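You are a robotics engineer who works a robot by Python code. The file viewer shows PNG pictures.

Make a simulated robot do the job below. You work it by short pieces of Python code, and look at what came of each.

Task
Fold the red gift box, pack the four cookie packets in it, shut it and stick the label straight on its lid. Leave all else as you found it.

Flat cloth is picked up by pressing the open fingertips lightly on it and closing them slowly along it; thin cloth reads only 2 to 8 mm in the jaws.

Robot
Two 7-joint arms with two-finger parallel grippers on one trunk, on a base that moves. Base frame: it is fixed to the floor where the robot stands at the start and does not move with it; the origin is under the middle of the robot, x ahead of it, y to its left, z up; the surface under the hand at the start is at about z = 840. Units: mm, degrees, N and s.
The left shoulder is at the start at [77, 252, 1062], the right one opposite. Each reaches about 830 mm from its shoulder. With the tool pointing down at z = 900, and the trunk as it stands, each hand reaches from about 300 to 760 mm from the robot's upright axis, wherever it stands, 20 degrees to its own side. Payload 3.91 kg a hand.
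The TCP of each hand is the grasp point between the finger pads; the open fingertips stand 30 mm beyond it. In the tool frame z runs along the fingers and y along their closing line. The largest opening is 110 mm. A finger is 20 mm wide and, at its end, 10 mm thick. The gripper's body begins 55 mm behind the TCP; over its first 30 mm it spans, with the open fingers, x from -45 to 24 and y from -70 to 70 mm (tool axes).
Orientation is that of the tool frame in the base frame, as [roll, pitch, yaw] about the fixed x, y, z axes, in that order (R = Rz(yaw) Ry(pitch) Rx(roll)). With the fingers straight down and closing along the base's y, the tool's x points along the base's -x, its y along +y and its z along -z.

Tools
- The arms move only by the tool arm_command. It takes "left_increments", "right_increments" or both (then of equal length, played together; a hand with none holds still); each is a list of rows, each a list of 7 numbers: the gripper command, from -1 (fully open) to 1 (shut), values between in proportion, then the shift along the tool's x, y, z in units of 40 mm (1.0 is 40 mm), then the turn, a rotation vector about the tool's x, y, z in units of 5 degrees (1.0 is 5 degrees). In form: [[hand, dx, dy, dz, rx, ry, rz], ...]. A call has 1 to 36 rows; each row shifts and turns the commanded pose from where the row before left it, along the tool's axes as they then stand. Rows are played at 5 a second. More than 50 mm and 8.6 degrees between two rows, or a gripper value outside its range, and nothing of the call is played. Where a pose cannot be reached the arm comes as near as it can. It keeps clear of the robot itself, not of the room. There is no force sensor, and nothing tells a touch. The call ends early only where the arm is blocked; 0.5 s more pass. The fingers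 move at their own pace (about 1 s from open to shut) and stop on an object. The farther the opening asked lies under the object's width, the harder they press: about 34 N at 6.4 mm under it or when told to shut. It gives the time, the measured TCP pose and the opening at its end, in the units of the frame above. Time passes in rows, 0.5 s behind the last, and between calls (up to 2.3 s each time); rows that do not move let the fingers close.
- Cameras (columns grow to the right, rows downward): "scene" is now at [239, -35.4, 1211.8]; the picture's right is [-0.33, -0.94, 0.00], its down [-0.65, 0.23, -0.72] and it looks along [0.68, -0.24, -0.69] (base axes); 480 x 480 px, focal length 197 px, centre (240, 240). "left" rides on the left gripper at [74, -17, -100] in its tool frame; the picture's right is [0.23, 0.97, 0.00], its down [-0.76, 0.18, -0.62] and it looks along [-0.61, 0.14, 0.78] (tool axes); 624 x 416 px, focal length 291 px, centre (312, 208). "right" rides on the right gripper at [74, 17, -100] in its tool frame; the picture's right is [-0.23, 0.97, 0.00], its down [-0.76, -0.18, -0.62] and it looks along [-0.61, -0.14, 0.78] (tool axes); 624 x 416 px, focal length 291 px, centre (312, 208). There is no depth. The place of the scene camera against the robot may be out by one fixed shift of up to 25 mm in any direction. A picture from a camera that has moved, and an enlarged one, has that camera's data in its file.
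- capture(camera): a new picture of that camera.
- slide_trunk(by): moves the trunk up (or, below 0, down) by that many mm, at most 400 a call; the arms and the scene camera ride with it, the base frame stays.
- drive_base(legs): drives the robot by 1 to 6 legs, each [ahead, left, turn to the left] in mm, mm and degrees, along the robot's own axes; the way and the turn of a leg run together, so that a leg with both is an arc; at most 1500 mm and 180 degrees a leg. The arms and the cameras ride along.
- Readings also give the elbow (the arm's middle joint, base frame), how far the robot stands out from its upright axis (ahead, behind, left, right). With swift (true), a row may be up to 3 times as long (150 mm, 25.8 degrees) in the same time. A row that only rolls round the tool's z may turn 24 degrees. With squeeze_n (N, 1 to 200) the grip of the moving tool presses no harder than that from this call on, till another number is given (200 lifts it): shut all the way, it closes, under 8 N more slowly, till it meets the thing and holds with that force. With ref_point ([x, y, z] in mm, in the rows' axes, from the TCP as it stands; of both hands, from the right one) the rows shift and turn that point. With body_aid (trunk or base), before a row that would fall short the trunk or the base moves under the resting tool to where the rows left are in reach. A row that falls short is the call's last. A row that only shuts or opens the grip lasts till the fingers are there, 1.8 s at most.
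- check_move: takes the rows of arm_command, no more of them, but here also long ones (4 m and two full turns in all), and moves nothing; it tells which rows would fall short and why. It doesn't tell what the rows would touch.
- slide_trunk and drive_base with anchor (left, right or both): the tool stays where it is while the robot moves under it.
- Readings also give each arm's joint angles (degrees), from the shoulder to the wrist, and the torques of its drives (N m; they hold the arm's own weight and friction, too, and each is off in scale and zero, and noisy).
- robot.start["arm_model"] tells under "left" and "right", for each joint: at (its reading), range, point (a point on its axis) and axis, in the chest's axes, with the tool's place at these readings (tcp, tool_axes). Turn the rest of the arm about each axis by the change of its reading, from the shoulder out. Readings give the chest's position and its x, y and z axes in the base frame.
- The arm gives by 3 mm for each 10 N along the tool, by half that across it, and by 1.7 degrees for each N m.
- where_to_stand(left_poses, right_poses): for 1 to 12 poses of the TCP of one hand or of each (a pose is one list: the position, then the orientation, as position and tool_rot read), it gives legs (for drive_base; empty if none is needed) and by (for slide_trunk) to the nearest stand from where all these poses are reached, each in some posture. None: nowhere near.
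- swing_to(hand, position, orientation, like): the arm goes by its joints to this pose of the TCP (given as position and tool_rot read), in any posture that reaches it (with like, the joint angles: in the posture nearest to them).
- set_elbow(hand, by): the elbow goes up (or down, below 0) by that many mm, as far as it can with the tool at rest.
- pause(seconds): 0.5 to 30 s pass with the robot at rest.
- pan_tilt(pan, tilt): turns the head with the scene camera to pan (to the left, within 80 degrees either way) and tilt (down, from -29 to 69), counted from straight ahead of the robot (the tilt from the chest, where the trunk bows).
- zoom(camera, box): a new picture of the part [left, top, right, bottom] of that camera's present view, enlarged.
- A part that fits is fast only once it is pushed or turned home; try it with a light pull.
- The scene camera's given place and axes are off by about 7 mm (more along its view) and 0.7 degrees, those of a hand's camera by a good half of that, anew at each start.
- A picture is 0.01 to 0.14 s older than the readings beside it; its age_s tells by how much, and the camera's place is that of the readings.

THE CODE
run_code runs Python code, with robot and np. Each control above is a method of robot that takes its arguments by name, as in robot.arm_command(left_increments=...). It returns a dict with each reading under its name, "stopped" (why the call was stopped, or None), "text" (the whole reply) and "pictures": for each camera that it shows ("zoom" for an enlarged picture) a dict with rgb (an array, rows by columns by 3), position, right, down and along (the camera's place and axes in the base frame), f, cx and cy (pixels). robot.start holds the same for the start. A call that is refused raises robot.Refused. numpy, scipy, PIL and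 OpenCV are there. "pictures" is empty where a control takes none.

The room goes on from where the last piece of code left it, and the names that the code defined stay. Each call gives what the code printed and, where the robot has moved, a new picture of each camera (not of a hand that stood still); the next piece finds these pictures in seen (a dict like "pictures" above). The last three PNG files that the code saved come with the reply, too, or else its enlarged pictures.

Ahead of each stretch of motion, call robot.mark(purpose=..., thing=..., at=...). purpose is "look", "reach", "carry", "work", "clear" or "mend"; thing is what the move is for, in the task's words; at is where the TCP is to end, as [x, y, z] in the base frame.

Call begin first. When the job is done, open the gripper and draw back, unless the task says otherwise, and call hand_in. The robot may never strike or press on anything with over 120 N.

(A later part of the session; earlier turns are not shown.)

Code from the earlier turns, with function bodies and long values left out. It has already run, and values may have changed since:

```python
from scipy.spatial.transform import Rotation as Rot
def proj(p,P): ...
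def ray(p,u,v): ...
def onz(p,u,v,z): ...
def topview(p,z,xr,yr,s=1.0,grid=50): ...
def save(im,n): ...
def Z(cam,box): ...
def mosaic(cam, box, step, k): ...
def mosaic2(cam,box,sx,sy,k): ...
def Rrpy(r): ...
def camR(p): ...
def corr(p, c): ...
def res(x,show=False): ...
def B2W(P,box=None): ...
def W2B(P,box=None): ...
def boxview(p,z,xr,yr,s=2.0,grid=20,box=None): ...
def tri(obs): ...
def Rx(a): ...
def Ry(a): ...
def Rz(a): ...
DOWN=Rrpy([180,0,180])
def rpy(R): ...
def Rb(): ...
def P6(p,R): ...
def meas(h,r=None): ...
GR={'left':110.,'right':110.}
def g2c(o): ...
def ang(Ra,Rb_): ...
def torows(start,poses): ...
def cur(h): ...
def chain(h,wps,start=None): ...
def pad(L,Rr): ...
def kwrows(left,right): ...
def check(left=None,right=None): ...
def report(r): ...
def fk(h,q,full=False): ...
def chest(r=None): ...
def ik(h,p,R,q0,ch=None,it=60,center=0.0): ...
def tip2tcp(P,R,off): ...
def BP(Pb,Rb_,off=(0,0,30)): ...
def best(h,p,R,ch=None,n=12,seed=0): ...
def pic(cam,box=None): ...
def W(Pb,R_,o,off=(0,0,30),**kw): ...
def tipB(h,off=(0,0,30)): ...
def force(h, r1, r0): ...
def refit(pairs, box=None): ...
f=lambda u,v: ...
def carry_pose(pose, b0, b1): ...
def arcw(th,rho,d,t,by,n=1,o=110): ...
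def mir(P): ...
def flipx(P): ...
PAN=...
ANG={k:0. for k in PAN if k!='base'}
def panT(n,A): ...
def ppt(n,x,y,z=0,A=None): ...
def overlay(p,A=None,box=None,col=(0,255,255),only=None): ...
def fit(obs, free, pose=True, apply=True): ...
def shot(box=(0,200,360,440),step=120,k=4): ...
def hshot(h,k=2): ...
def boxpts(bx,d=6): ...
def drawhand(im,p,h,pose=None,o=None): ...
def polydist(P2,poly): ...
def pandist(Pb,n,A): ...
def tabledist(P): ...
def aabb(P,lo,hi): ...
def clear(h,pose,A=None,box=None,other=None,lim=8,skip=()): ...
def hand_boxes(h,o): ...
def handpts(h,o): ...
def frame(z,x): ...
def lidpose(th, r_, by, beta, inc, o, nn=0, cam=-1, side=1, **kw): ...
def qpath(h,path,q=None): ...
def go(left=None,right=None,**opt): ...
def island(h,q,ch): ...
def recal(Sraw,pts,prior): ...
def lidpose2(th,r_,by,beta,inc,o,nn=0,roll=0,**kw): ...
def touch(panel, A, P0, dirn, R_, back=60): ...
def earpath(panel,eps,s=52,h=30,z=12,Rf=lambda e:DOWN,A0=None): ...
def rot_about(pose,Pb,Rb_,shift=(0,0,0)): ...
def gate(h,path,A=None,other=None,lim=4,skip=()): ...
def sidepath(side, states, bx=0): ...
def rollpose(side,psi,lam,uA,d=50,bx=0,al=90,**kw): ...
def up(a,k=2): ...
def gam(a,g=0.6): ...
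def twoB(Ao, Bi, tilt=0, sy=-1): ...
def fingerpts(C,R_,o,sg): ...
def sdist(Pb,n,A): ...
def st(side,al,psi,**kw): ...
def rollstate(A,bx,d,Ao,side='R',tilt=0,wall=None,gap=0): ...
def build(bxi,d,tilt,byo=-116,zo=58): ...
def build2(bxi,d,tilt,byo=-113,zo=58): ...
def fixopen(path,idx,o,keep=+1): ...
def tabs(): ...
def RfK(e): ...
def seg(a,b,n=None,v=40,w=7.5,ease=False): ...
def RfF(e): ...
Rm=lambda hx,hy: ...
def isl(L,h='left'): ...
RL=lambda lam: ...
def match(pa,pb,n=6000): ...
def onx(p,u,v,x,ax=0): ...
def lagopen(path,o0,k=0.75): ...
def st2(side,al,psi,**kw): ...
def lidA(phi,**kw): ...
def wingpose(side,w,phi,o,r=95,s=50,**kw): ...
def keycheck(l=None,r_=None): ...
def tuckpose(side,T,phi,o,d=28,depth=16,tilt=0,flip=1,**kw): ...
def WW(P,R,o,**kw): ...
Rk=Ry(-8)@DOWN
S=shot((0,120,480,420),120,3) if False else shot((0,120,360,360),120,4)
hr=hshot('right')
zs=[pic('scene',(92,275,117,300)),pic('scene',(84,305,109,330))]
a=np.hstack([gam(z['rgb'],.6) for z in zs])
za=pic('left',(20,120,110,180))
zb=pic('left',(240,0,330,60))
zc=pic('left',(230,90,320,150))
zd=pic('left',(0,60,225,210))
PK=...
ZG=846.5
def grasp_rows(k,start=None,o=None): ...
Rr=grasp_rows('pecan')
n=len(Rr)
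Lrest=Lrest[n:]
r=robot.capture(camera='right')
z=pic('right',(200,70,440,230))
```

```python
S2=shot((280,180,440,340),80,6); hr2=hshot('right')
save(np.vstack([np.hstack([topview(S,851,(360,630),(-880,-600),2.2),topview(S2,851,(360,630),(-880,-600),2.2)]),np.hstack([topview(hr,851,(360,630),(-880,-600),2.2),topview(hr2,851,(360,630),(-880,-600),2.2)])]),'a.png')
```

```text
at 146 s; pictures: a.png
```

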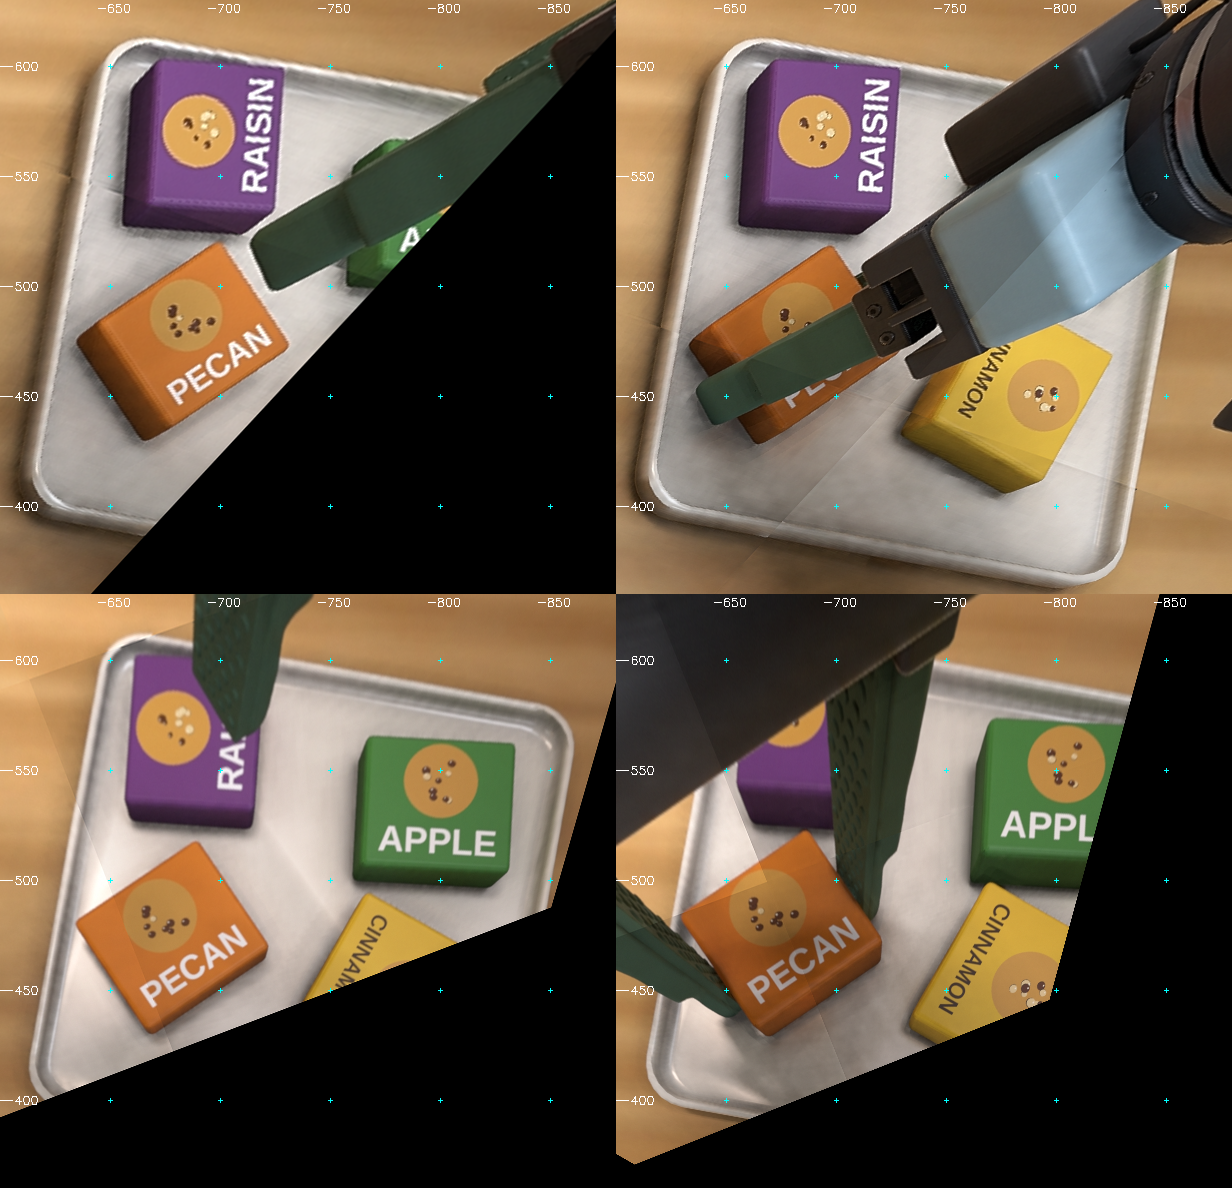

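```python
for k,wd in(('pecan',66.5),('apple',66.5),('raisin',57),('cinnamon',57)): PK[k]=PK[k][:3]+(wd,)
SLOT={'pecan':(-30,46),'raisin':(36,46),'cinnamon':(36,-46),'apple':(-30,-46)}
def spline(h,wps,start=None,v=44,w=8.0):
    # smooth path through waypoints, even steps
    from scipy.interpolate import PchipInterpolator
    from scipy.spatial.transform import Slerp
    a=start or cur(h); Ps=np.array([a[0]]+[w_[0] for w_ in wps]); Rs=Rot.from_matrix([a[1]]+[w_[1] for w_ in wps]); Os=[a[2]]+[w_[2] for w_ in wps]
    c=np.r_[0,np.cumsum(np.maximum(np.linalg.norm(np.diff(Ps,axis=0),axis=1)/v,np.degrees((Rs[:-1].inv()*Rs[1:]).magnitude())/w)+1e-6)]
    f=PchipInterpolator(c,Ps); sl=Slerp(c,Rs); n=int(np.ceil(c[-1]))
    while True:
        t=np.linspace(0,c[-1],n+1); P=f(t)
        if np.linalg.norm(np.diff(P,axis=0),axis=1).max()<49: break
        n+=1
    return [(P[i],sl(min(t[i],c[-1])).as_matrix(),float(np.interp(t[i],c,Os))) for i in range(1,n+1)]
def carry_rows(k):
    x,y,ya,wd=PK[k]; g=GR['right']; bx,by=SLOT[k]; T=B2W([bx,by,0]); R=Rz(ya)@Rk
    xm=min(T[0],505)
    P=spline('right',[WW((x,y,880),R,g),WW((x+(xm-x)*.4,y+70,940),Rz(ya*.75)@Rk,g),WW((xm,-480,958),Rz(ya*.35)@Rk,g),WW((xm+(T[0]-xm)*.6,-375,956),Rz(ya*.1)@Rk,g),WW((T[0],T[1]-14,925 if by>0 else 945),Rk,g),WW((T[0],T[1],880),Rk,g)])
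    return P+chain('right',[WW((T[0],T[1],856),Rk,g,n=1),WW((T[0],T[1],ZG+0.3),Rk,g,n=1)],start=P[-1])
def pkclear(P,k):
    wd=PK[k][3]; dp=123.5-wd; pts=boxpts(('p',(-dp/2,dp/2),(-wd/2,wd/2),(-4,14)),6)
    out=[]
    for p,R,o in P:
        Rh=R@Rk.T; Pw=p+R@np.array([0,0,30.])+pts@Rh.T; Pb=W2B(Pw)
        out.append(int(min(min(pandist(Pb,n,ANG).min() for n in PAN if n!='base'),aabb(Pw,(560,-575,830),(690,-428,917)).min())))
    print(out)
Rr=carry_rows('pecan'); pkclear(Rr,'pecan'); print(len(Rr),gate('right',Rr[3:-1],ANG,other=cur('left'),lim=8))
```

```text
[102, 84, 63, 51, 48, 50, 51, 34, 33, 31, 38, 31, 26, 22, 20, 19]
16 True
at 146 s; pictures: none, as the robot has not moved
```

```python
robot.mark(purpose='carry',thing='pecan cookie packet',at=[float(v) for v in Rr[-1][0]])
r=go(None,Rr)
```

```text
left B [ 37.9 159.1 227.5] meas-cmd [-1.1 -0.5 -1.7] rot [0.2 0.1 0.1] open 21.7 q [142.9, 34.2, -87.8, 82.4, 105.7, -105.8, -10.3]
right B [-34.1  46.1  32.8] meas-cmd [ 0.1  0.1 -1.4] rot [0.2 0.4 0. ] open 65.3 q [123.6, -1.7, -91.6, 84.3, 83.9, -87.8, 86.2]
t 149.4 stopped None chest [59.6, -301.8, 1076.1]
at 149 s; pictures: scene, right
```

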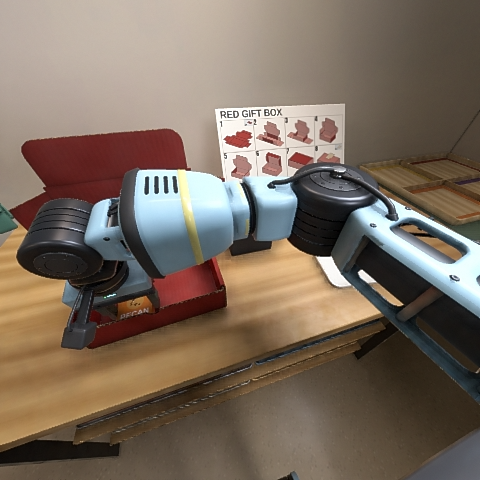

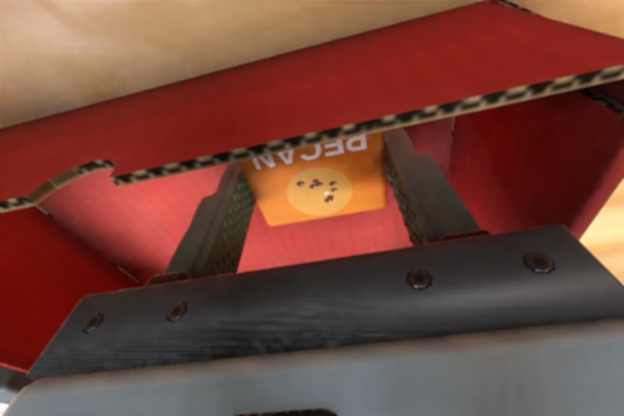

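```python
def next_rows(kprev,k,o=None):
    x,y,ya,wd=PK[k]; bx,by=SLOT[kprev]; T=B2W([bx,by,0]); o0=PK[kprev][3]+10; o=o or wd+14; R=Rz(ya)@Rk
    P=chain('right',[WW((T[0],T[1],ZG+1),Rk,o0,n=1)])
    xm=min(T[0],500)
    P+=spline('right',[WW((T[0]-2,T[1],885),Rk,o0),WW((T[0]+(xm-T[0])*.6,T[1]-(22 if by>0 else 10),935),Rk,o0),WW((xm,-390,950),Rz(ya*.15)@Rk,o0),WW((xm+(x-xm)*.3,-540,950),Rz(ya*.55)@Rk,o),WW((x-6,y+32,922),R,o),WW((x-1,y,880),R,o)],start=P[-1])
    P+=chain('right',[WW((x,y,856),R,o,n=1),WW((x,y,ZG),R,o,n=1),WW((x,y,ZG),R,wd-8,n=1),WW((x,y,ZG),R,wd-8,n=1)],start=P[-1])
    return P
Rr=next_rows('pecan','raisin',o=70); print(len(Rr),gate('right',Rr[1:-4],ANG,other=cur('left'),lim=8))
for w_ in Rr[8:]: print((w_[0]+w_[1]@np.array([0,0,30.])).round(0),end=' ')
```

```text
19 True
[ 498. -472.  950.] [ 506. -513.  950.] [ 515. -553.  950.] [ 531. -594.  944.] [ 547. -633.  933.] [ 557. -665.  916.] [ 560. -689.  880.] [ 561. -689.  856.] [ 561. -689.  846.] [ 561. -689.  846.] [ 561. -689.  846.]
at 149 s; pictures: none, as the robot has not moved
```

```python
PK['raisin']=(562,-691.8,-3.5,57)
Rr=next_rows('pecan','raisin',o=68)
for i in(-3,-2,-1): Rr[i]=(Rr[i][0]+[0,0,2],Rr[i][1],Rr[i][2])
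robot.mark(purpose='reach',thing='raisin cookie packet',at=[float(v) for v in Rr[-1][0]])
r=go(None,Rr)
```

```text
left B [ 37.9 159.1 227.5] meas-cmd [-1.1 -0.5 -1.7] rot [0.2 0.1 0.1] open 21.7 q [143.6, 34.3, -89.5, 82.6, 106.5, -104.7, -10.6]
right B [  36.9 -436.8   35. ] meas-cmd [-0.9 -0.3 -0.9] rot [ 0.3 -0.  -0.1] open 57.3 q [118.0, 62.1, -84.7, 95.4, 83.7, -85.4, 36.8]
t 154.8 stopped None chest [59.4, -301.3, 1077.3]
at 155 s; pictures: scene, right
```

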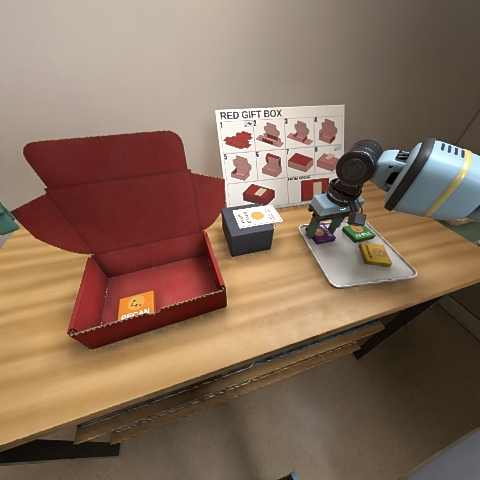

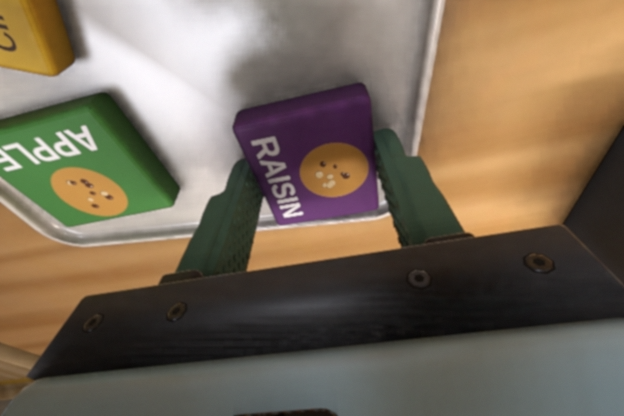

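```python
S2=shot((50,240,230,360),60,6); hr2=hshot('right')
t1=topview(S2,860,(440,620),(-380,-130),3,grid=20); t2=topview(hr2,860,(500,620),(-750,-630),4.5,grid=20)
save(np.hstack([t1,t2[:t1.shape[0]]]),'a.png'); print(meas('right')[0]+meas('right')[1]@np.array([0,0,30.]))
Rr=carry_rows('raisin'); pkclear(Rr,'raisin'); print(len(Rr),gate('right',Rr[3:-1],ANG,other=cur('left'),lim=8))
```

```text
[ 561.08 -691.91  847.59]
[86, 59, 27, 27, 34, 41, 41, 36, 33, 28, 21, 16, 15, 12, 9, 8]
16 True
at 155 s; pictures: a.png
```

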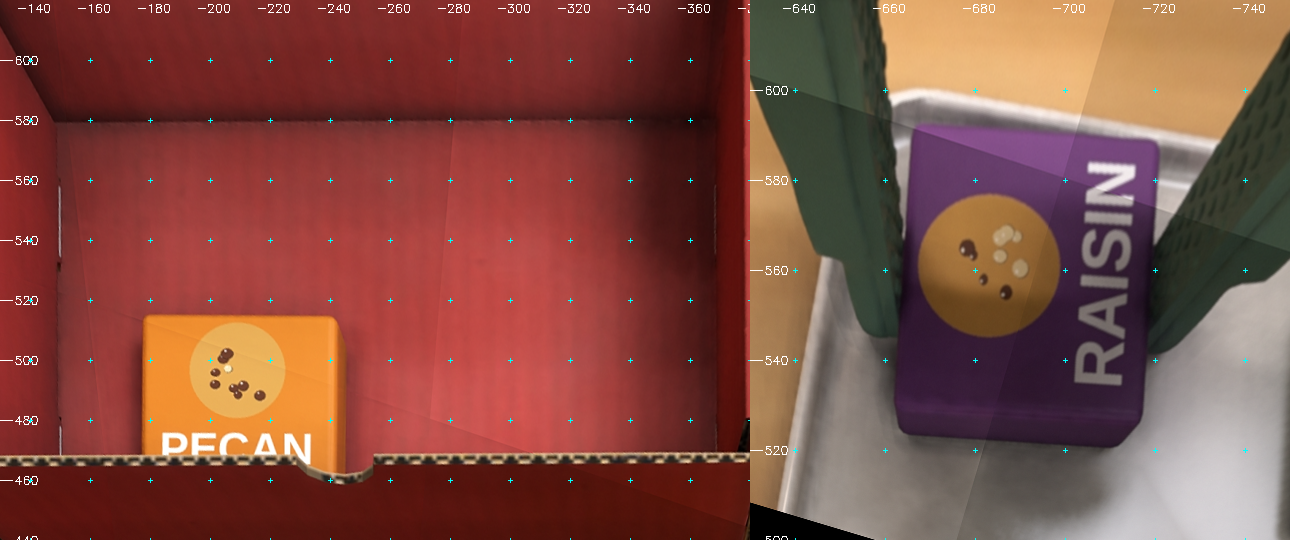

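```python
Rr[-1]=(Rr[-1][0]+[0,0,0.8],Rr[-1][1],Rr[-1][2])
robot.mark(purpose='carry',thing='raisin cookie packet',at=[float(v) for v in Rr[-1][0]])
r=go(None,Rr)
```

```text
left B [ 37.9 159.2 227.3] meas-cmd [-1.1 -0.4 -1.9] rot [0.1 0.2 0.1] open 21.7 q [143.3, 34.4, -89.6, 82.7, 106.4, -104.5, -10.6]
right B [32.3 46.4 34.4] meas-cmd [ 0.5  0.4 -0.6] rot [ 0.1 -0.   0. ] open 56.9 q [121.2, -5.4, -89.7, 67.2, 81.6, -87.6, 72.8]
t 158.4 stopped None chest [59.0, -301.1, 1079.2]
at 158 s; pictures: scene, right
```

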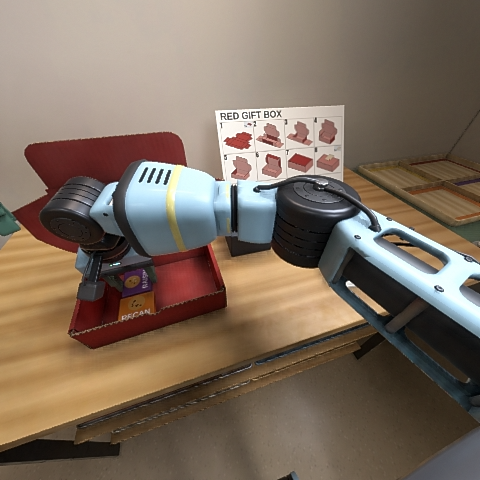

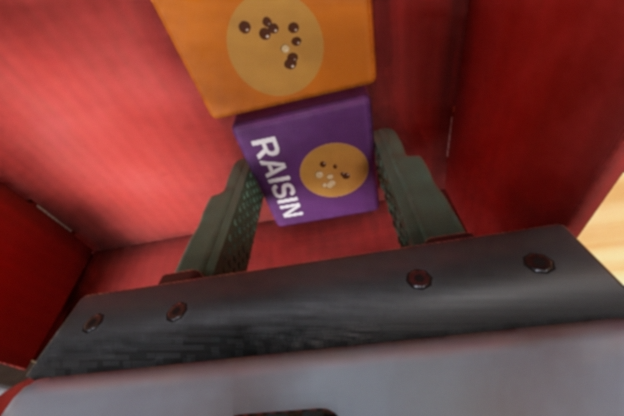

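```python
PK['cinnamon']=(451,-773.6,-29,57)
Rr=next_rows('raisin','cinnamon'); print(len(Rr),gate('right',Rr[1:-4],ANG,other=cur('left'),lim=6))
robot.mark(purpose='reach',thing='cinnamon cookie packet',at=[float(v) for v in Rr[-1][0]])
r=go(None,Rr)
S2=shot((50,240,230,360),60,6); hr2=hshot('right')
t1=topview(S2,860,(440,620),(-380,-130),3,grid=20); t2=topview(hr2,860,(400,580),(-860,-710),3,grid=20)
save(np.hstack([t1,t2[:t1.shape[0]]]),'a.png'); print(meas('right')[0]+meas('right')[1]@np.array([0,0,30.]))
```

```text
21 True
left B [ 37.9 159.1 227.5] meas-cmd [-1.1 -0.5 -1.7] rot [0.2 0.1 0.1] open 21.7 q [143.2, 34.4, -89.7, 82.8, 106.3, -104.4, -10.6]
right B [ -74.4 -514.8   34.3] meas-cmd [-1.7  1.8  0.4] rot [0.1 0.  0. ] open 56.9 q [111.6, 83.8, -79.9, 112.9, 82.3, -86.2, 58.2]
t 164.7 stopped None chest [59.2, -300.3, 1079.3]
[ 449.23 -771.75  846.88]
at 165 s; pictures: scene, right, a.png
```

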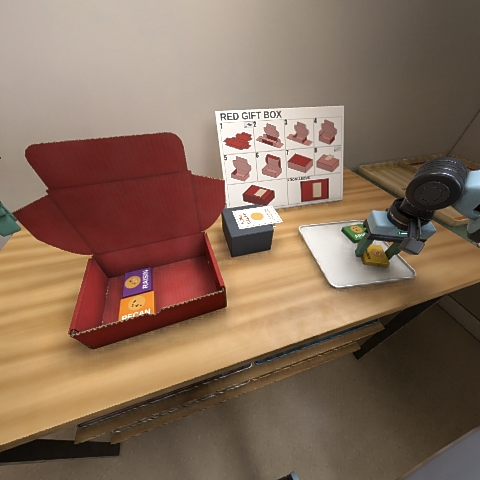

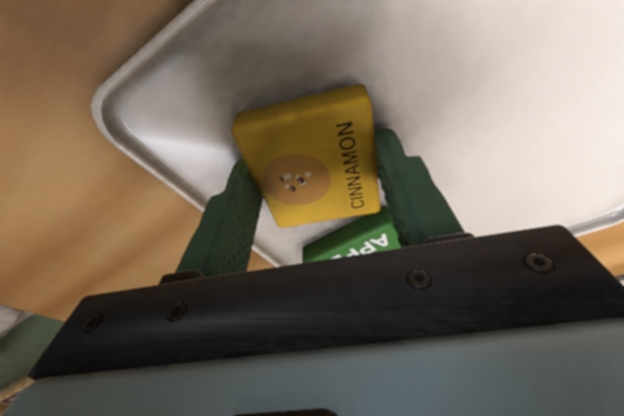

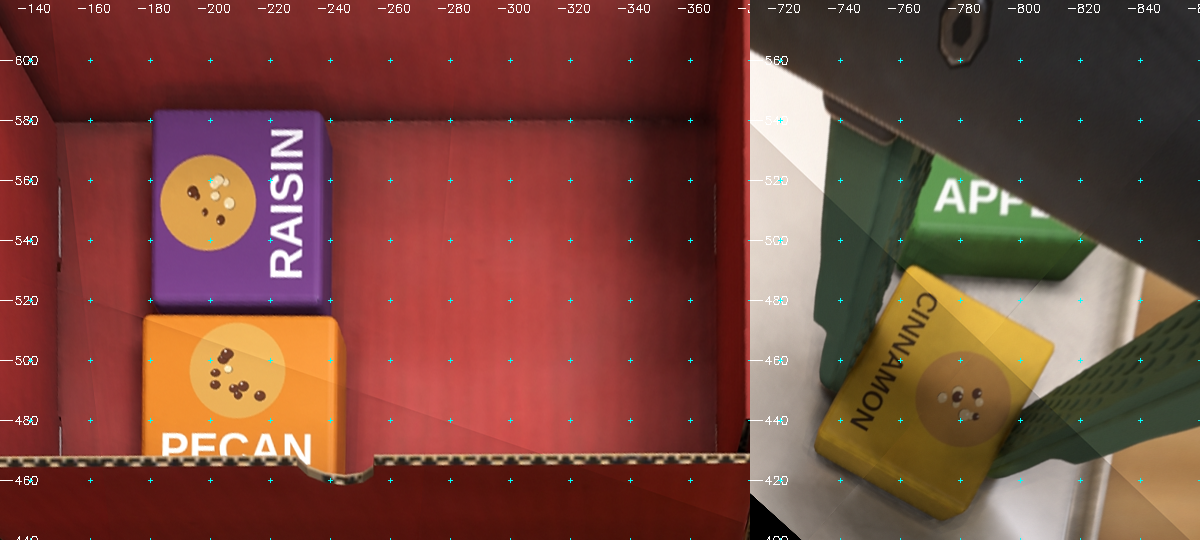

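```python
SLOT['cinnamon']=(38,-46); SLOT['apple']=(-29.5,-46)
def carry_rows2(k):
    x,y,ya,wd=PK[k]; g=GR['right']; bx,by=SLOT[k]; T=B2W([bx,by,0]); R=Rz(ya)@Rk
    xm=min(T[0],505)
    P=spline('right',[WW((x,y,880),R,g),WW((x+(xm-x)*.3,y+80,932),Rz(ya*.8)@Rk,g),WW((xm,-500,956),Rz(ya*.35)@Rk,g),WW((xm+(T[0]-xm)*.5,-390,956),Rz(ya*.1)@Rk,g),WW((T[0]-3,T[1]-12,932),Rk,g),WW((T[0],T[1],882),Rk,g)])
    return P+chain('right',[WW((T[0],T[1],856),Rk,g,n=1),WW((T[0],T[1],ZG+0.2),Rk,g,n=1)],start=P[-1])
Rr=carry_rows2('cinnamon'); pkclear(Rr,'cinnamon'); ok=gate('right',Rr[3:-1],ANG,other=cur('left'),lim=6); print(len(Rr),ok)
if ok:
    robot.mark(purpose='carry',thing='cinnamon cookie packet',at=[float(v) for v in Rr[-1][0]])
    r=go(None,Rr)
```

```text
[197, 168, 123, 87, 55, 43, 41, 38, 36, 35, 32, 22, 15, 10, 7, 6]
16 True
left B [ 38.  159.  227.6] meas-cmd [-1.  -0.6 -1.6] rot [0.1 0.  0.1] open 21.7 q [144.7, 34.1, -89.2, 82.0, 106.9, -105.5, -10.7]
right B [ 33.6 -45.4  35.5] meas-cmd [-0.2  0.6  1.4] rot [ 0.   0.2 -0.2] open 56.9 q [120.7, 10.5, -86.5, 83.9, 80.3, -90.7, 73.2]
t 168.4 stopped None chest [60.3, -300.4, 1069.9]
at 168 s; pictures: scene, right
```

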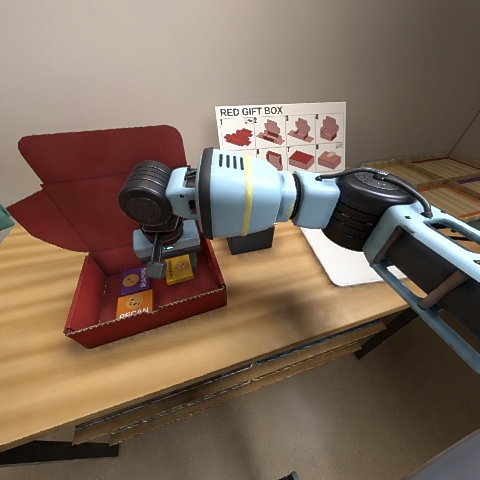

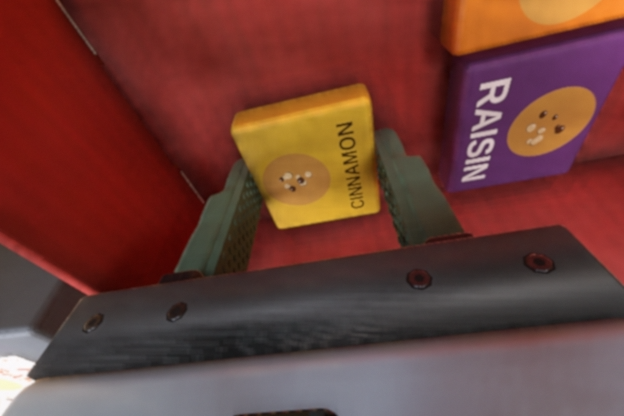

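```python
PK['apple']=(530.5,-794.8,-3,66)
Rr=next_rows('cinnamon','apple',o=77); ok=gate('right',Rr[1:-4],ANG,other=cur('left'),lim=6); print(len(Rr),ok)
for i in(-3,-2,-1): Rr[i]=(Rr[i][0]+[0,0,1],Rr[i][1],Rr[i][2])
if ok:
    robot.mark(purpose='reach',thing='apple cookie packet',at=[float(v) for v in Rr[-1][0]])
    r=go(None,Rr)
    S2=shot((50,240,230,360),60,6); hr2=hshot('right')
    t1=topview(S2,860,(440,620),(-380,-130),3,grid=20); t2=topview(hr2,860,(440,620),(-880,-730),3,grid=20)
    save(np.hstack([t1,t2[:t1.shape[0]]]),'a.png'); print(meas('right')[0]+meas('right')[1]@np.array([0,0,30.]))
```

```text
20 True
left B [ 37.9 159.1 227.5] meas-cmd [-1.1 -0.5 -1.7] rot [0.2 0.1 0.1] open 21.7 q [144.4, 34.2, -89.4, 82.2, 106.8, -105.2, -10.6]
right B [   4.8 -538.7   34.8] meas-cmd [-1.5  0.9 -0.1] rot [-0.1  0.1 -0.1] open 64.8 q [115.0, 73.4, -80.1, 92.8, 84.9, -85.7, 22.2]
t 174.1 stopped None chest [61.0, -301.2, 1071.3]
[ 528.91 -793.98  847.38]
at 174 s; pictures: scene, right, a.png
```

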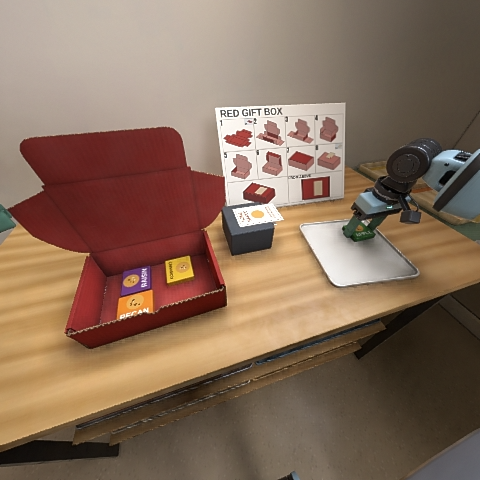

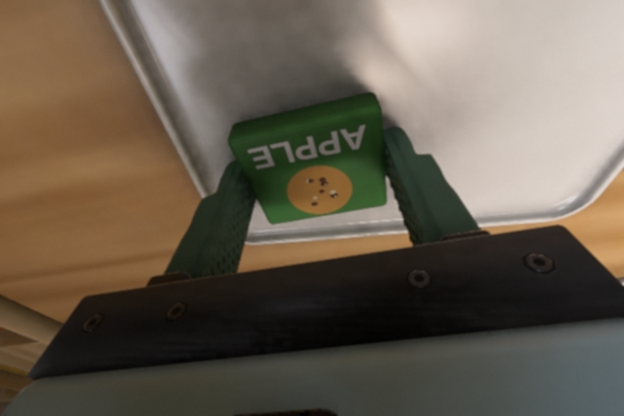

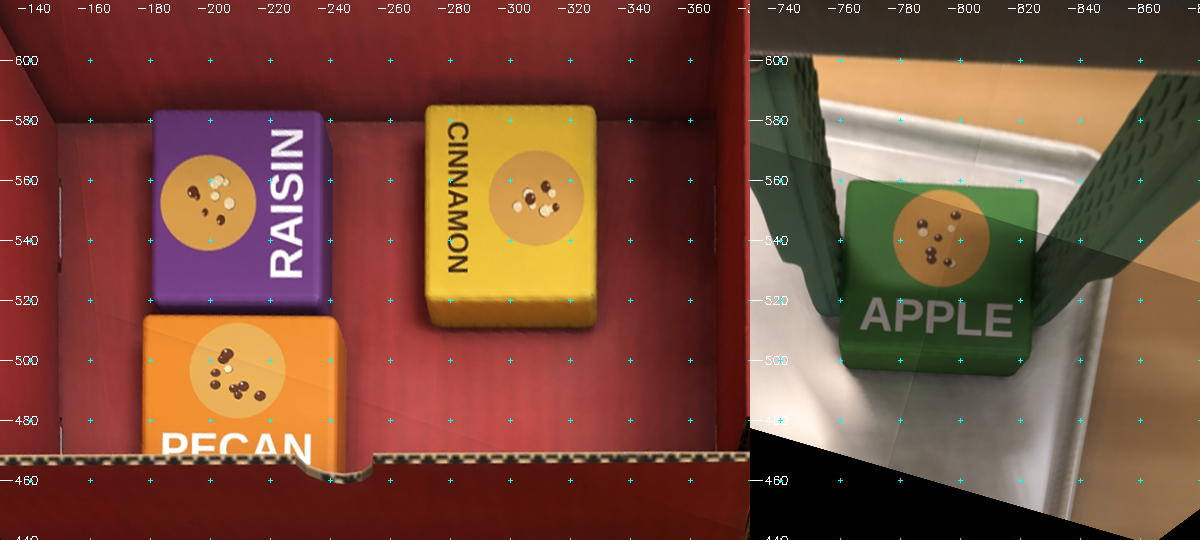

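```python
SLOT['apple']=(-32.5,-46)
Rr=carry_rows2('apple'); Rr[-1]=(Rr[-1][0]+[0,0,0.6],Rr[-1][1],Rr[-1][2]); pkclear(Rr,'apple'); ok=gate('right',Rr[3:-1],ANG,other=cur('left'),lim=6); print(len(Rr),ok)
if ok:
    robot.mark(purpose='carry',thing='apple cookie packet',at=[float(v) for v in Rr[-1][0]])
    r=go(None,Rr)
```

```text
[186, 155, 111, 76, 47, 45, 52, 55, 55, 37, 33, 23, 22, 19, 17, 16]
16 True
left B [ 37.8 159.2 227.4] meas-cmd [-1.2 -0.4 -1.8] rot [0.2 0.1 0.1] open 21.7 q [144.1, 34.2, -89.5, 82.4, 106.7, -105.0, -10.6]
right B [-37.  -46.1  33.9] meas-cmd [-0.3 -0.1 -0.8] rot [-0.1 -0.   0.1] open 64.8 q [120.2, 14.0, -87.4, 100.4, 80.4, -91.8, 85.9]
t 177.8 stopped None chest [60.3, -301.4, 1074.1]
at 178 s; pictures: scene, right
```

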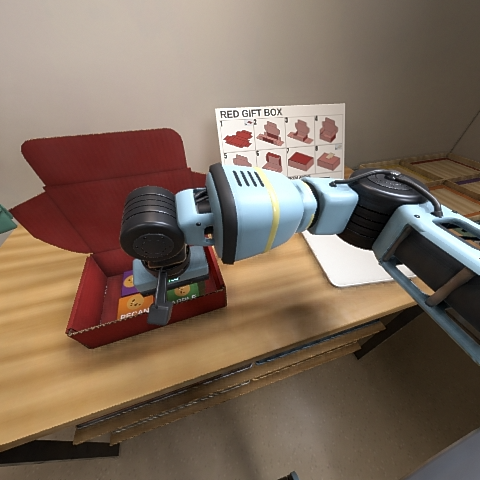

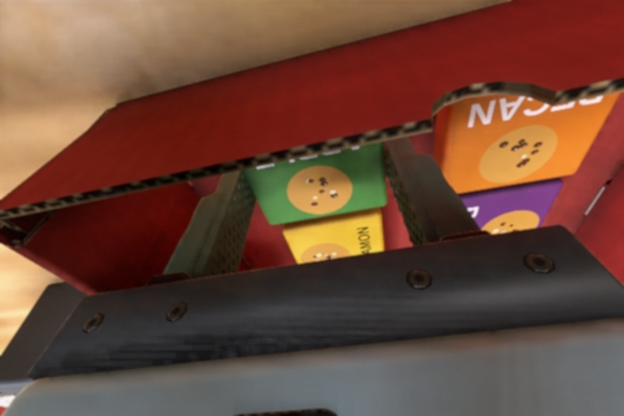

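```python
im=shot((0,120,240,360),120,4); hl=hshot('left'); save(overlay(im),'a.png'); save(overlay(hl),'b.png'); print(ANG)
```

```text
{'F': 84.5, 'K': 84, 'lid': 7, 'T': 0, 'WL': 0, 'WR': 0.0, 'KL': 90, 'KR': 90, 'FL': 90, 'FR': 90, 'OL': 90, 'SL': 72, 'IL': 108, 'OR': 90, 'SR': 70, 'IR': 110}
at 178 s; pictures: a.png, b.png
```

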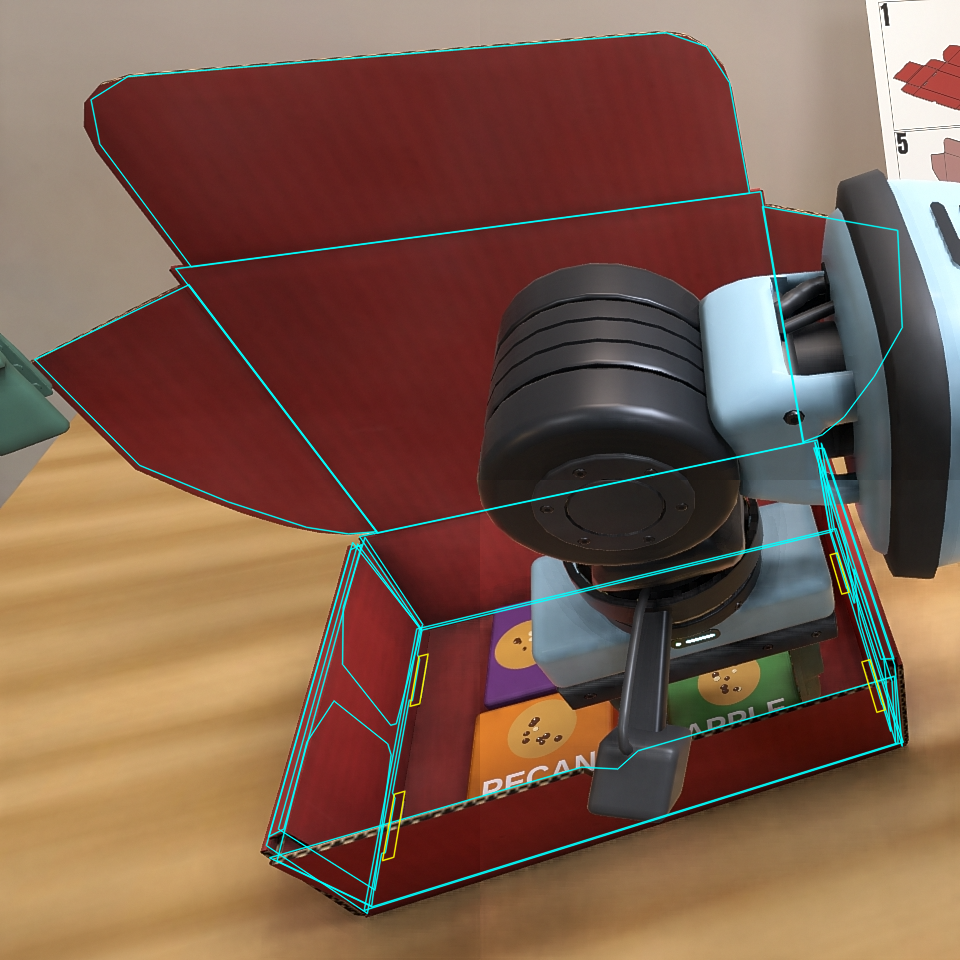

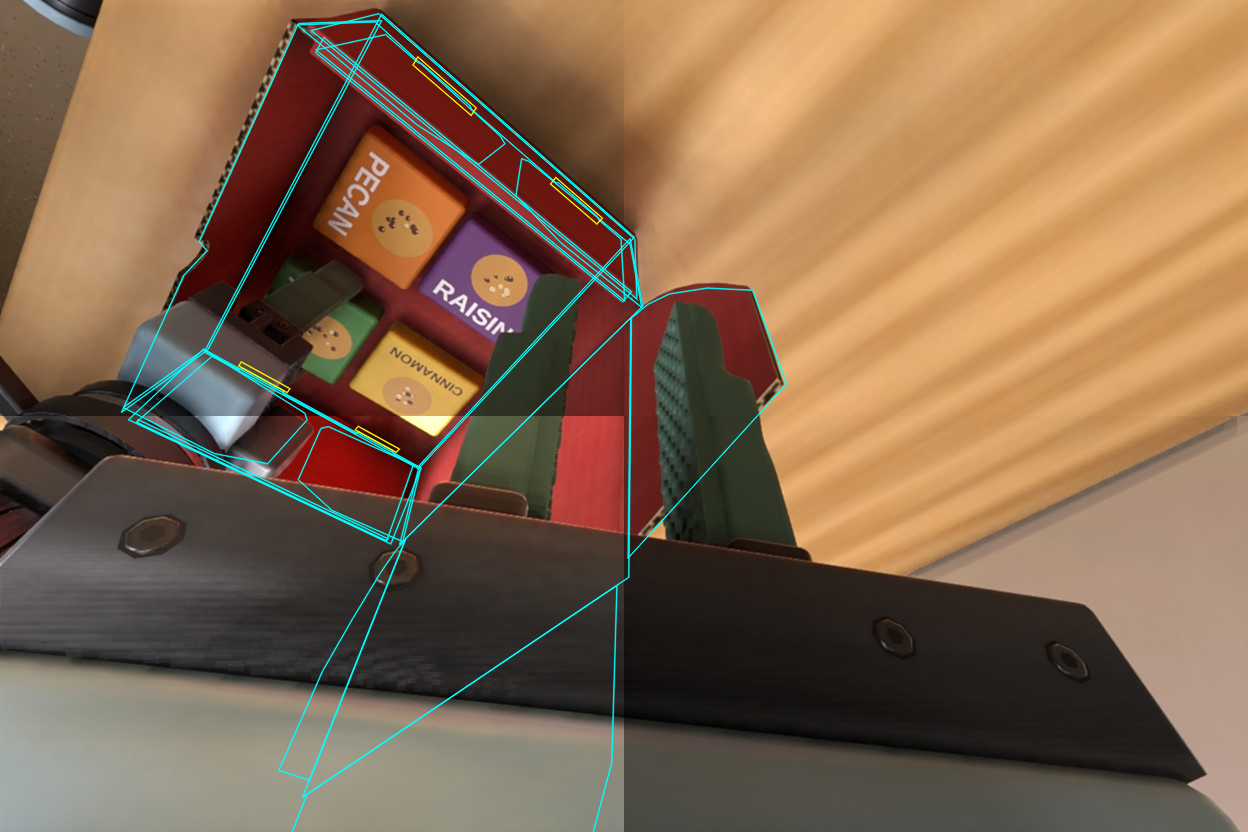

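```python
T=B2W([*SLOT['apple'],0]); o0=76
P=chain('right',[WW((T[0],T[1],ZG+1.5),Rk,o0,n=1)])
P+=spline('right',[WW((T[0],T[1],886),Rk,o0),W((-28,-58,95),Rz(4)@Rk,70),W((-8,-115,160),Rz(30)@Ry(-4)@DOWN,45),W((28,-163,212),Rz(62)@DOWN,30),W((66,-166,228),Rz(84)@DOWN,26),wingpose('R',0,89,26,r=146)],start=P[-1])
dn=lambda side:[wingpose(side,0,89,26,r=120,n=1),wingpose(side,0,89,24,r=95,n=1)]
Rr=P+chain('right',dn('R'),start=P[-1])
Lp=spline('left',[W((62,167,222),Rz(-78)@DOWN,26),wingpose('L',0,89,26,r=146)])
Lp+=chain('left',dn('L'),start=Lp[-1])
L=[cur('left')]*(len(Rr)-len(Lp))+Lp
print(len(Rr),len(Lp))
for i in range(len(Rr)):
    a=clear('right',Rr[i],ANG,other=L[i],lim=9); b_=clear('left',L[i],ANG,lim=9)
    if a or b_: print(i,a,b_)
print(qpath('right',Rr)); r=check(L,Rr)
```

```text
16 6
0 {'tip-base': 4.0, 'tip-table': 6.8} {}
(array([142.,  18., -95.,  67., 107., -98., -41.]), [(0, 24), (0, 22), (0, 21), (0, 20), (0, 19), (0, 18), (0, 16), (0, 15), (0, 13), (0, 11), (0, 11), (0, 10), (0, 10), (0, 11), (0, 14), (0, 17)])
every row is in reach
at 178 s; pictures: scene
```

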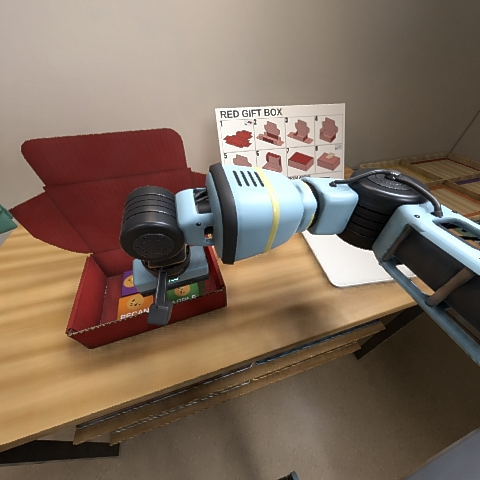

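```python
robot.mark(purpose='reach',thing='wings of the lid of the red gift box',at=[float(v) for v in Rr[-1][0]])
r=go(L,Rr)
im=shot((0,120,360,360),120,4); hl=hshot('left'); hr=hshot('right'); save(overlay(im),'a.png'); save(overlay(hl),'b.png'); save(overlay(hr),'c.png')
```

```text
left B [ 82.1 159.6 196.5] meas-cmd [-2.6 -2.4  0.4] rot [ 0.3 -0.2 -0. ] open 23.6 q [139.0, 30.4, -88.8, 73.6, 100.4, -102.5, -45.5]
right B [  84.7 -160.3  197.2] meas-cmd [0.  1.7 1.1] rot [-0.  0.  0.] open 25.8 q [140.1, 18.0, -91.0, 67.0, 103.4, -100.3, -40.0]
t 181.8 stopped None chest [61.6, -300.5, 1074.1]
at 182 s; pictures: scene, right, left, a.png, b.png, c.png
```

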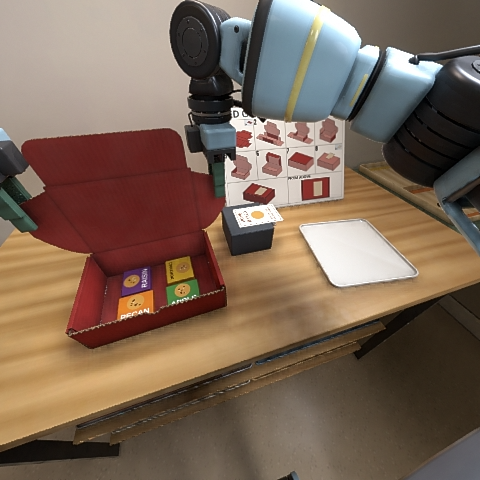

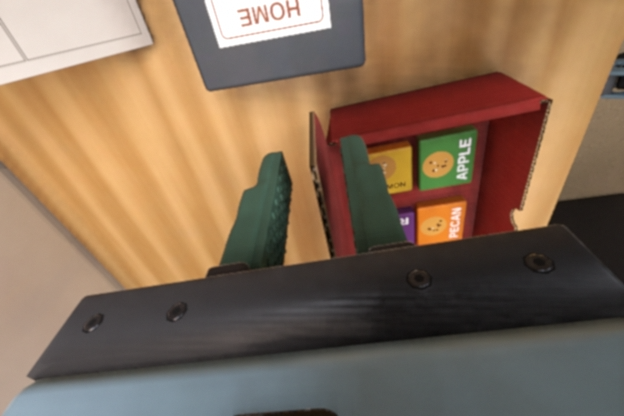

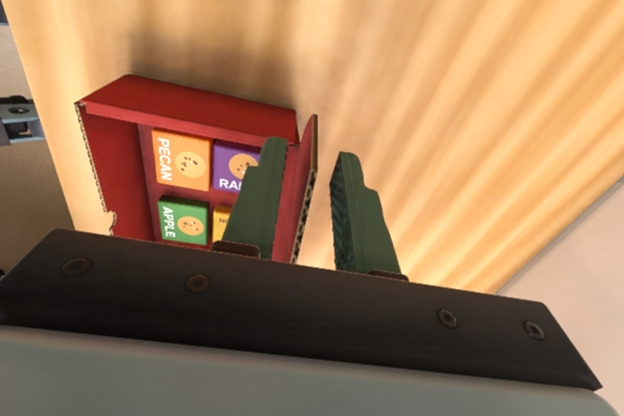

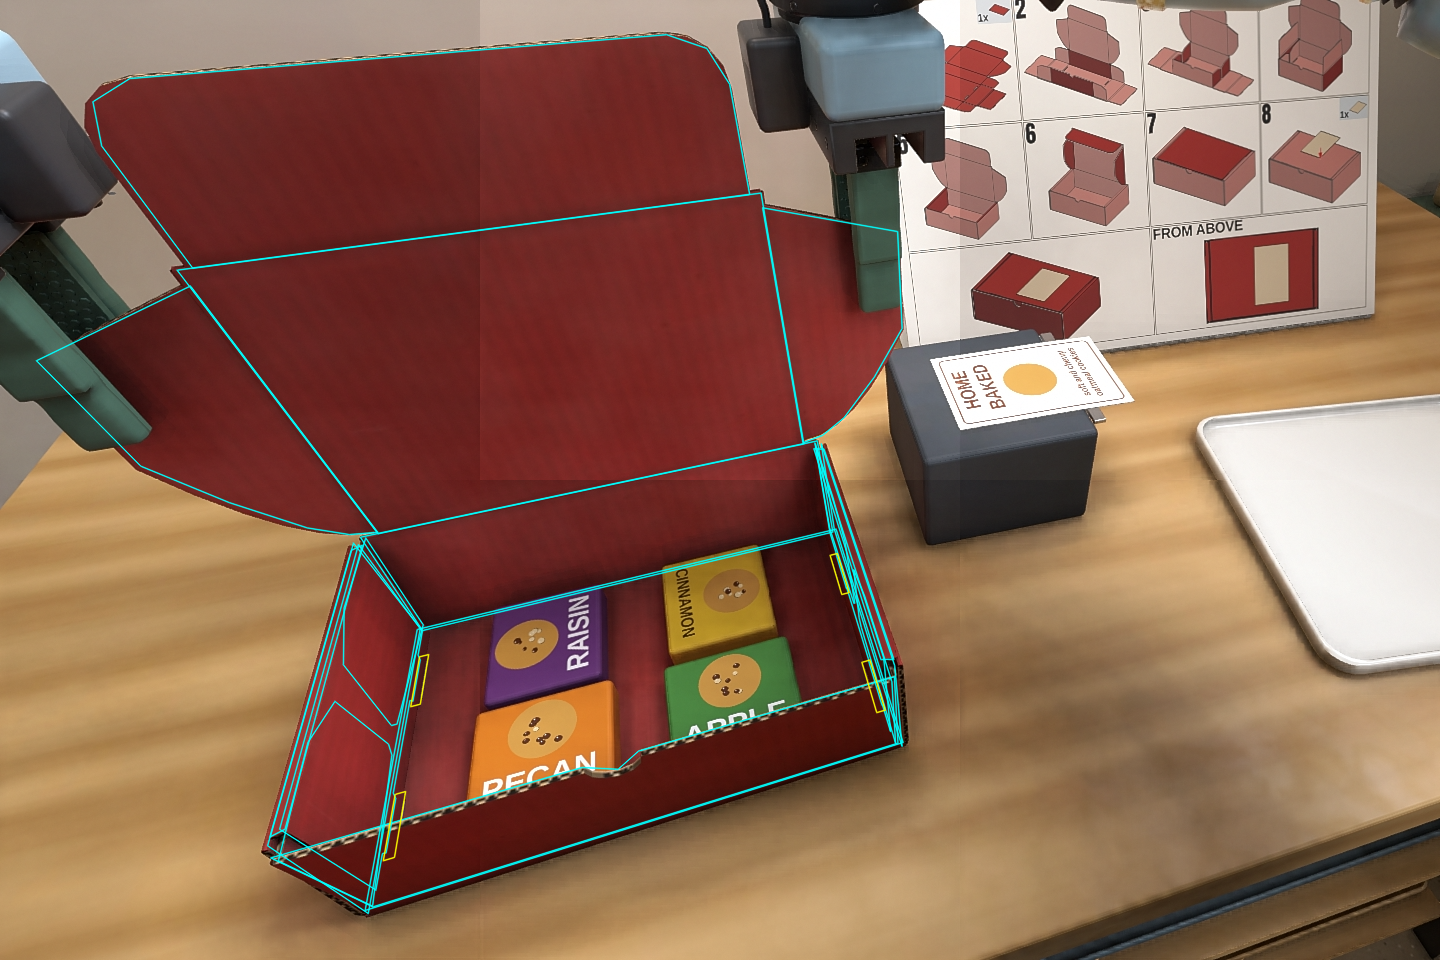

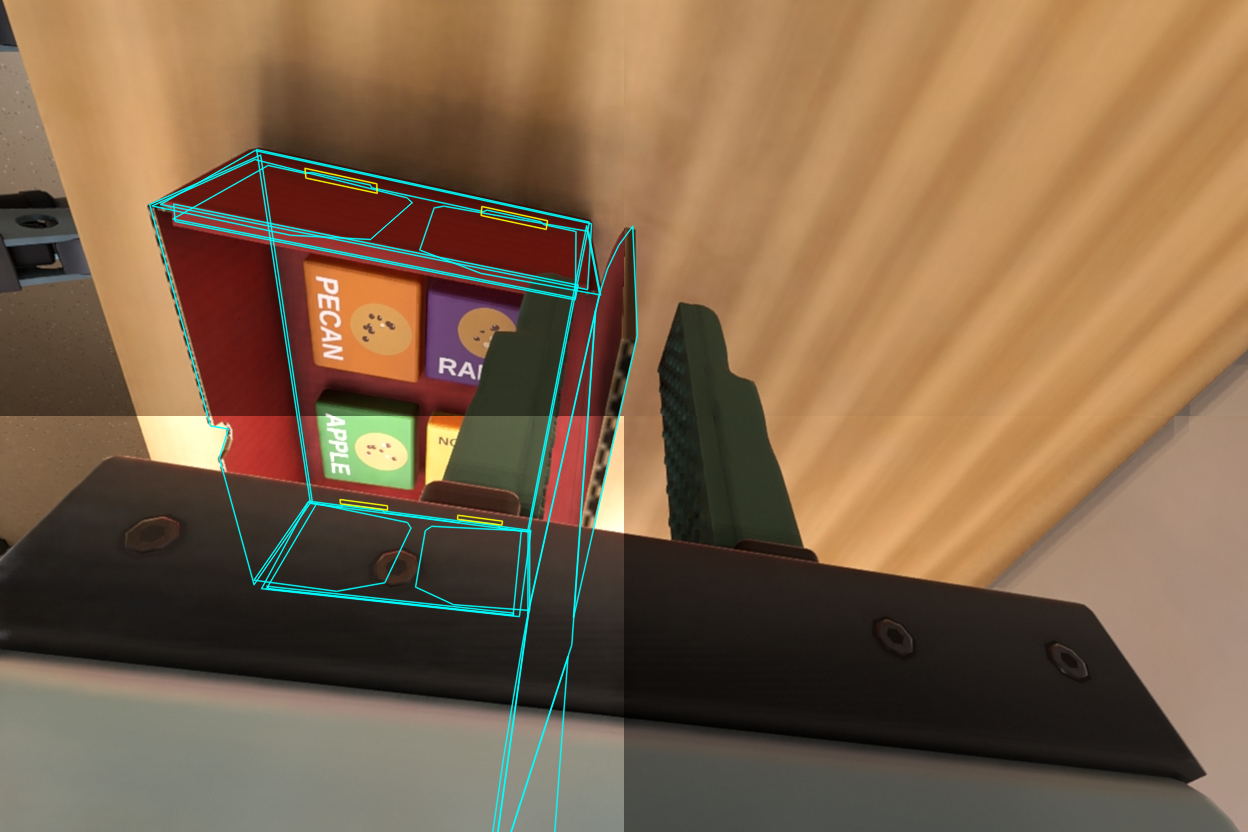

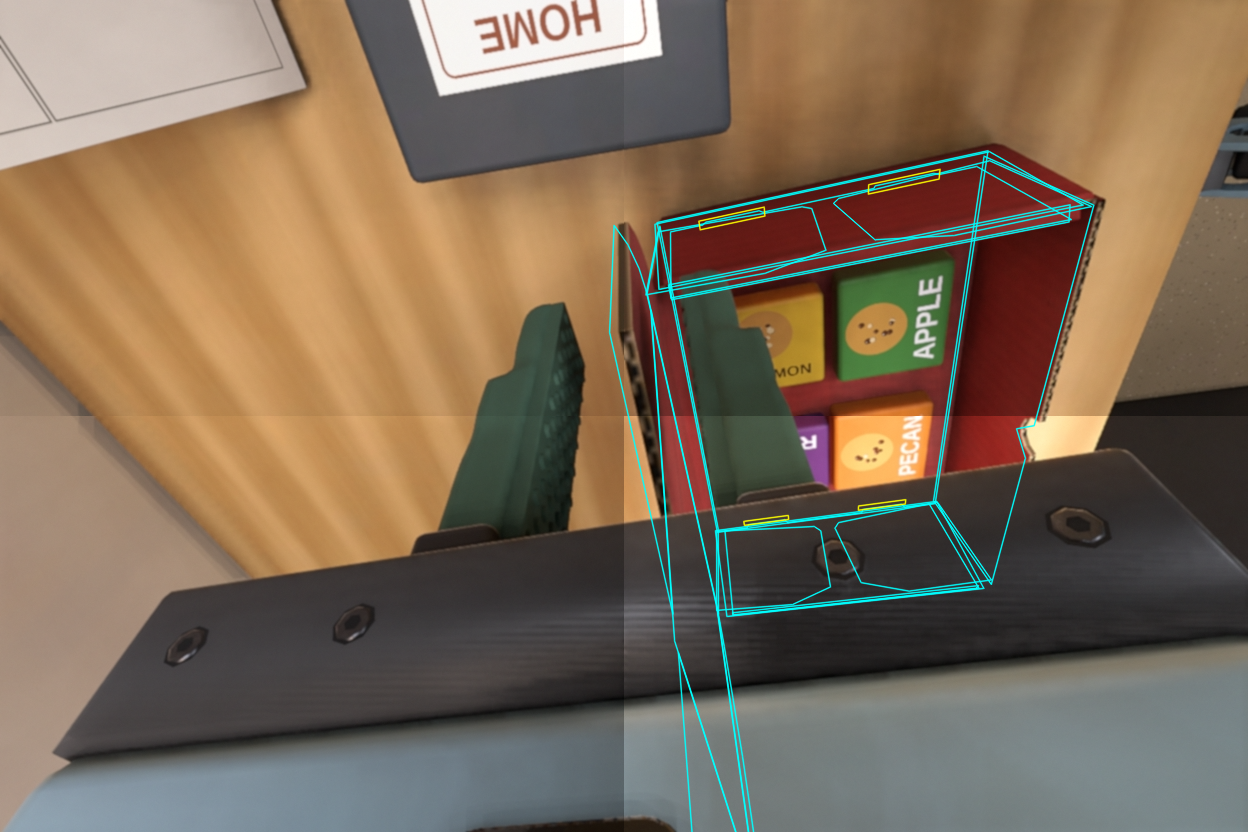

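```python
edge=np.array(PAN['WL'][3][:5],float); ep=np.vstack([np.linspace(edge[i],edge[i+1],12) for i in range(4)])
for phi in(89,95,100,105):
    o=[]
    for w in(30,45,60,70,80,90,97):
        A=lidA(phi,WL=w); P=np.array([ppt('WL',x,y,z,A) for x,y in ep for z in(0,-2.7)])
        o.append(round(float(min(pandist(P,n,A).min() for n in('SL','IL','OL'))),1))
    print(phi,o)
zw=pic('left',(270,100,340,170)); zr=pic('right',(290,100,360,170)); save(np.hstack([gam(zw['rgb']),gam(zr['rgb'])]),'a.png')
zs=[pic('scene',(76,240,106,270)),pic('scene',(190,215,220,245))]; save(np.hstack([gam(z['rgb']) for z in zs]),'b.png')
```

```text
89 [1.6, 0.3, 0.0, 0.0, 0.0, 1.7, 3.0]
95 [2.3, 1.3, 0.2, 0.2, 0.7, 1.8, 3.1]
100 [2.8, 2.1, 0.7, 0.7, 1.7, 2.3, 3.4]
105 [3.3, 2.8, 1.5, 1.5, 2.2, 3.1, 3.9]
at 182 s; pictures: a.png, b.png
```

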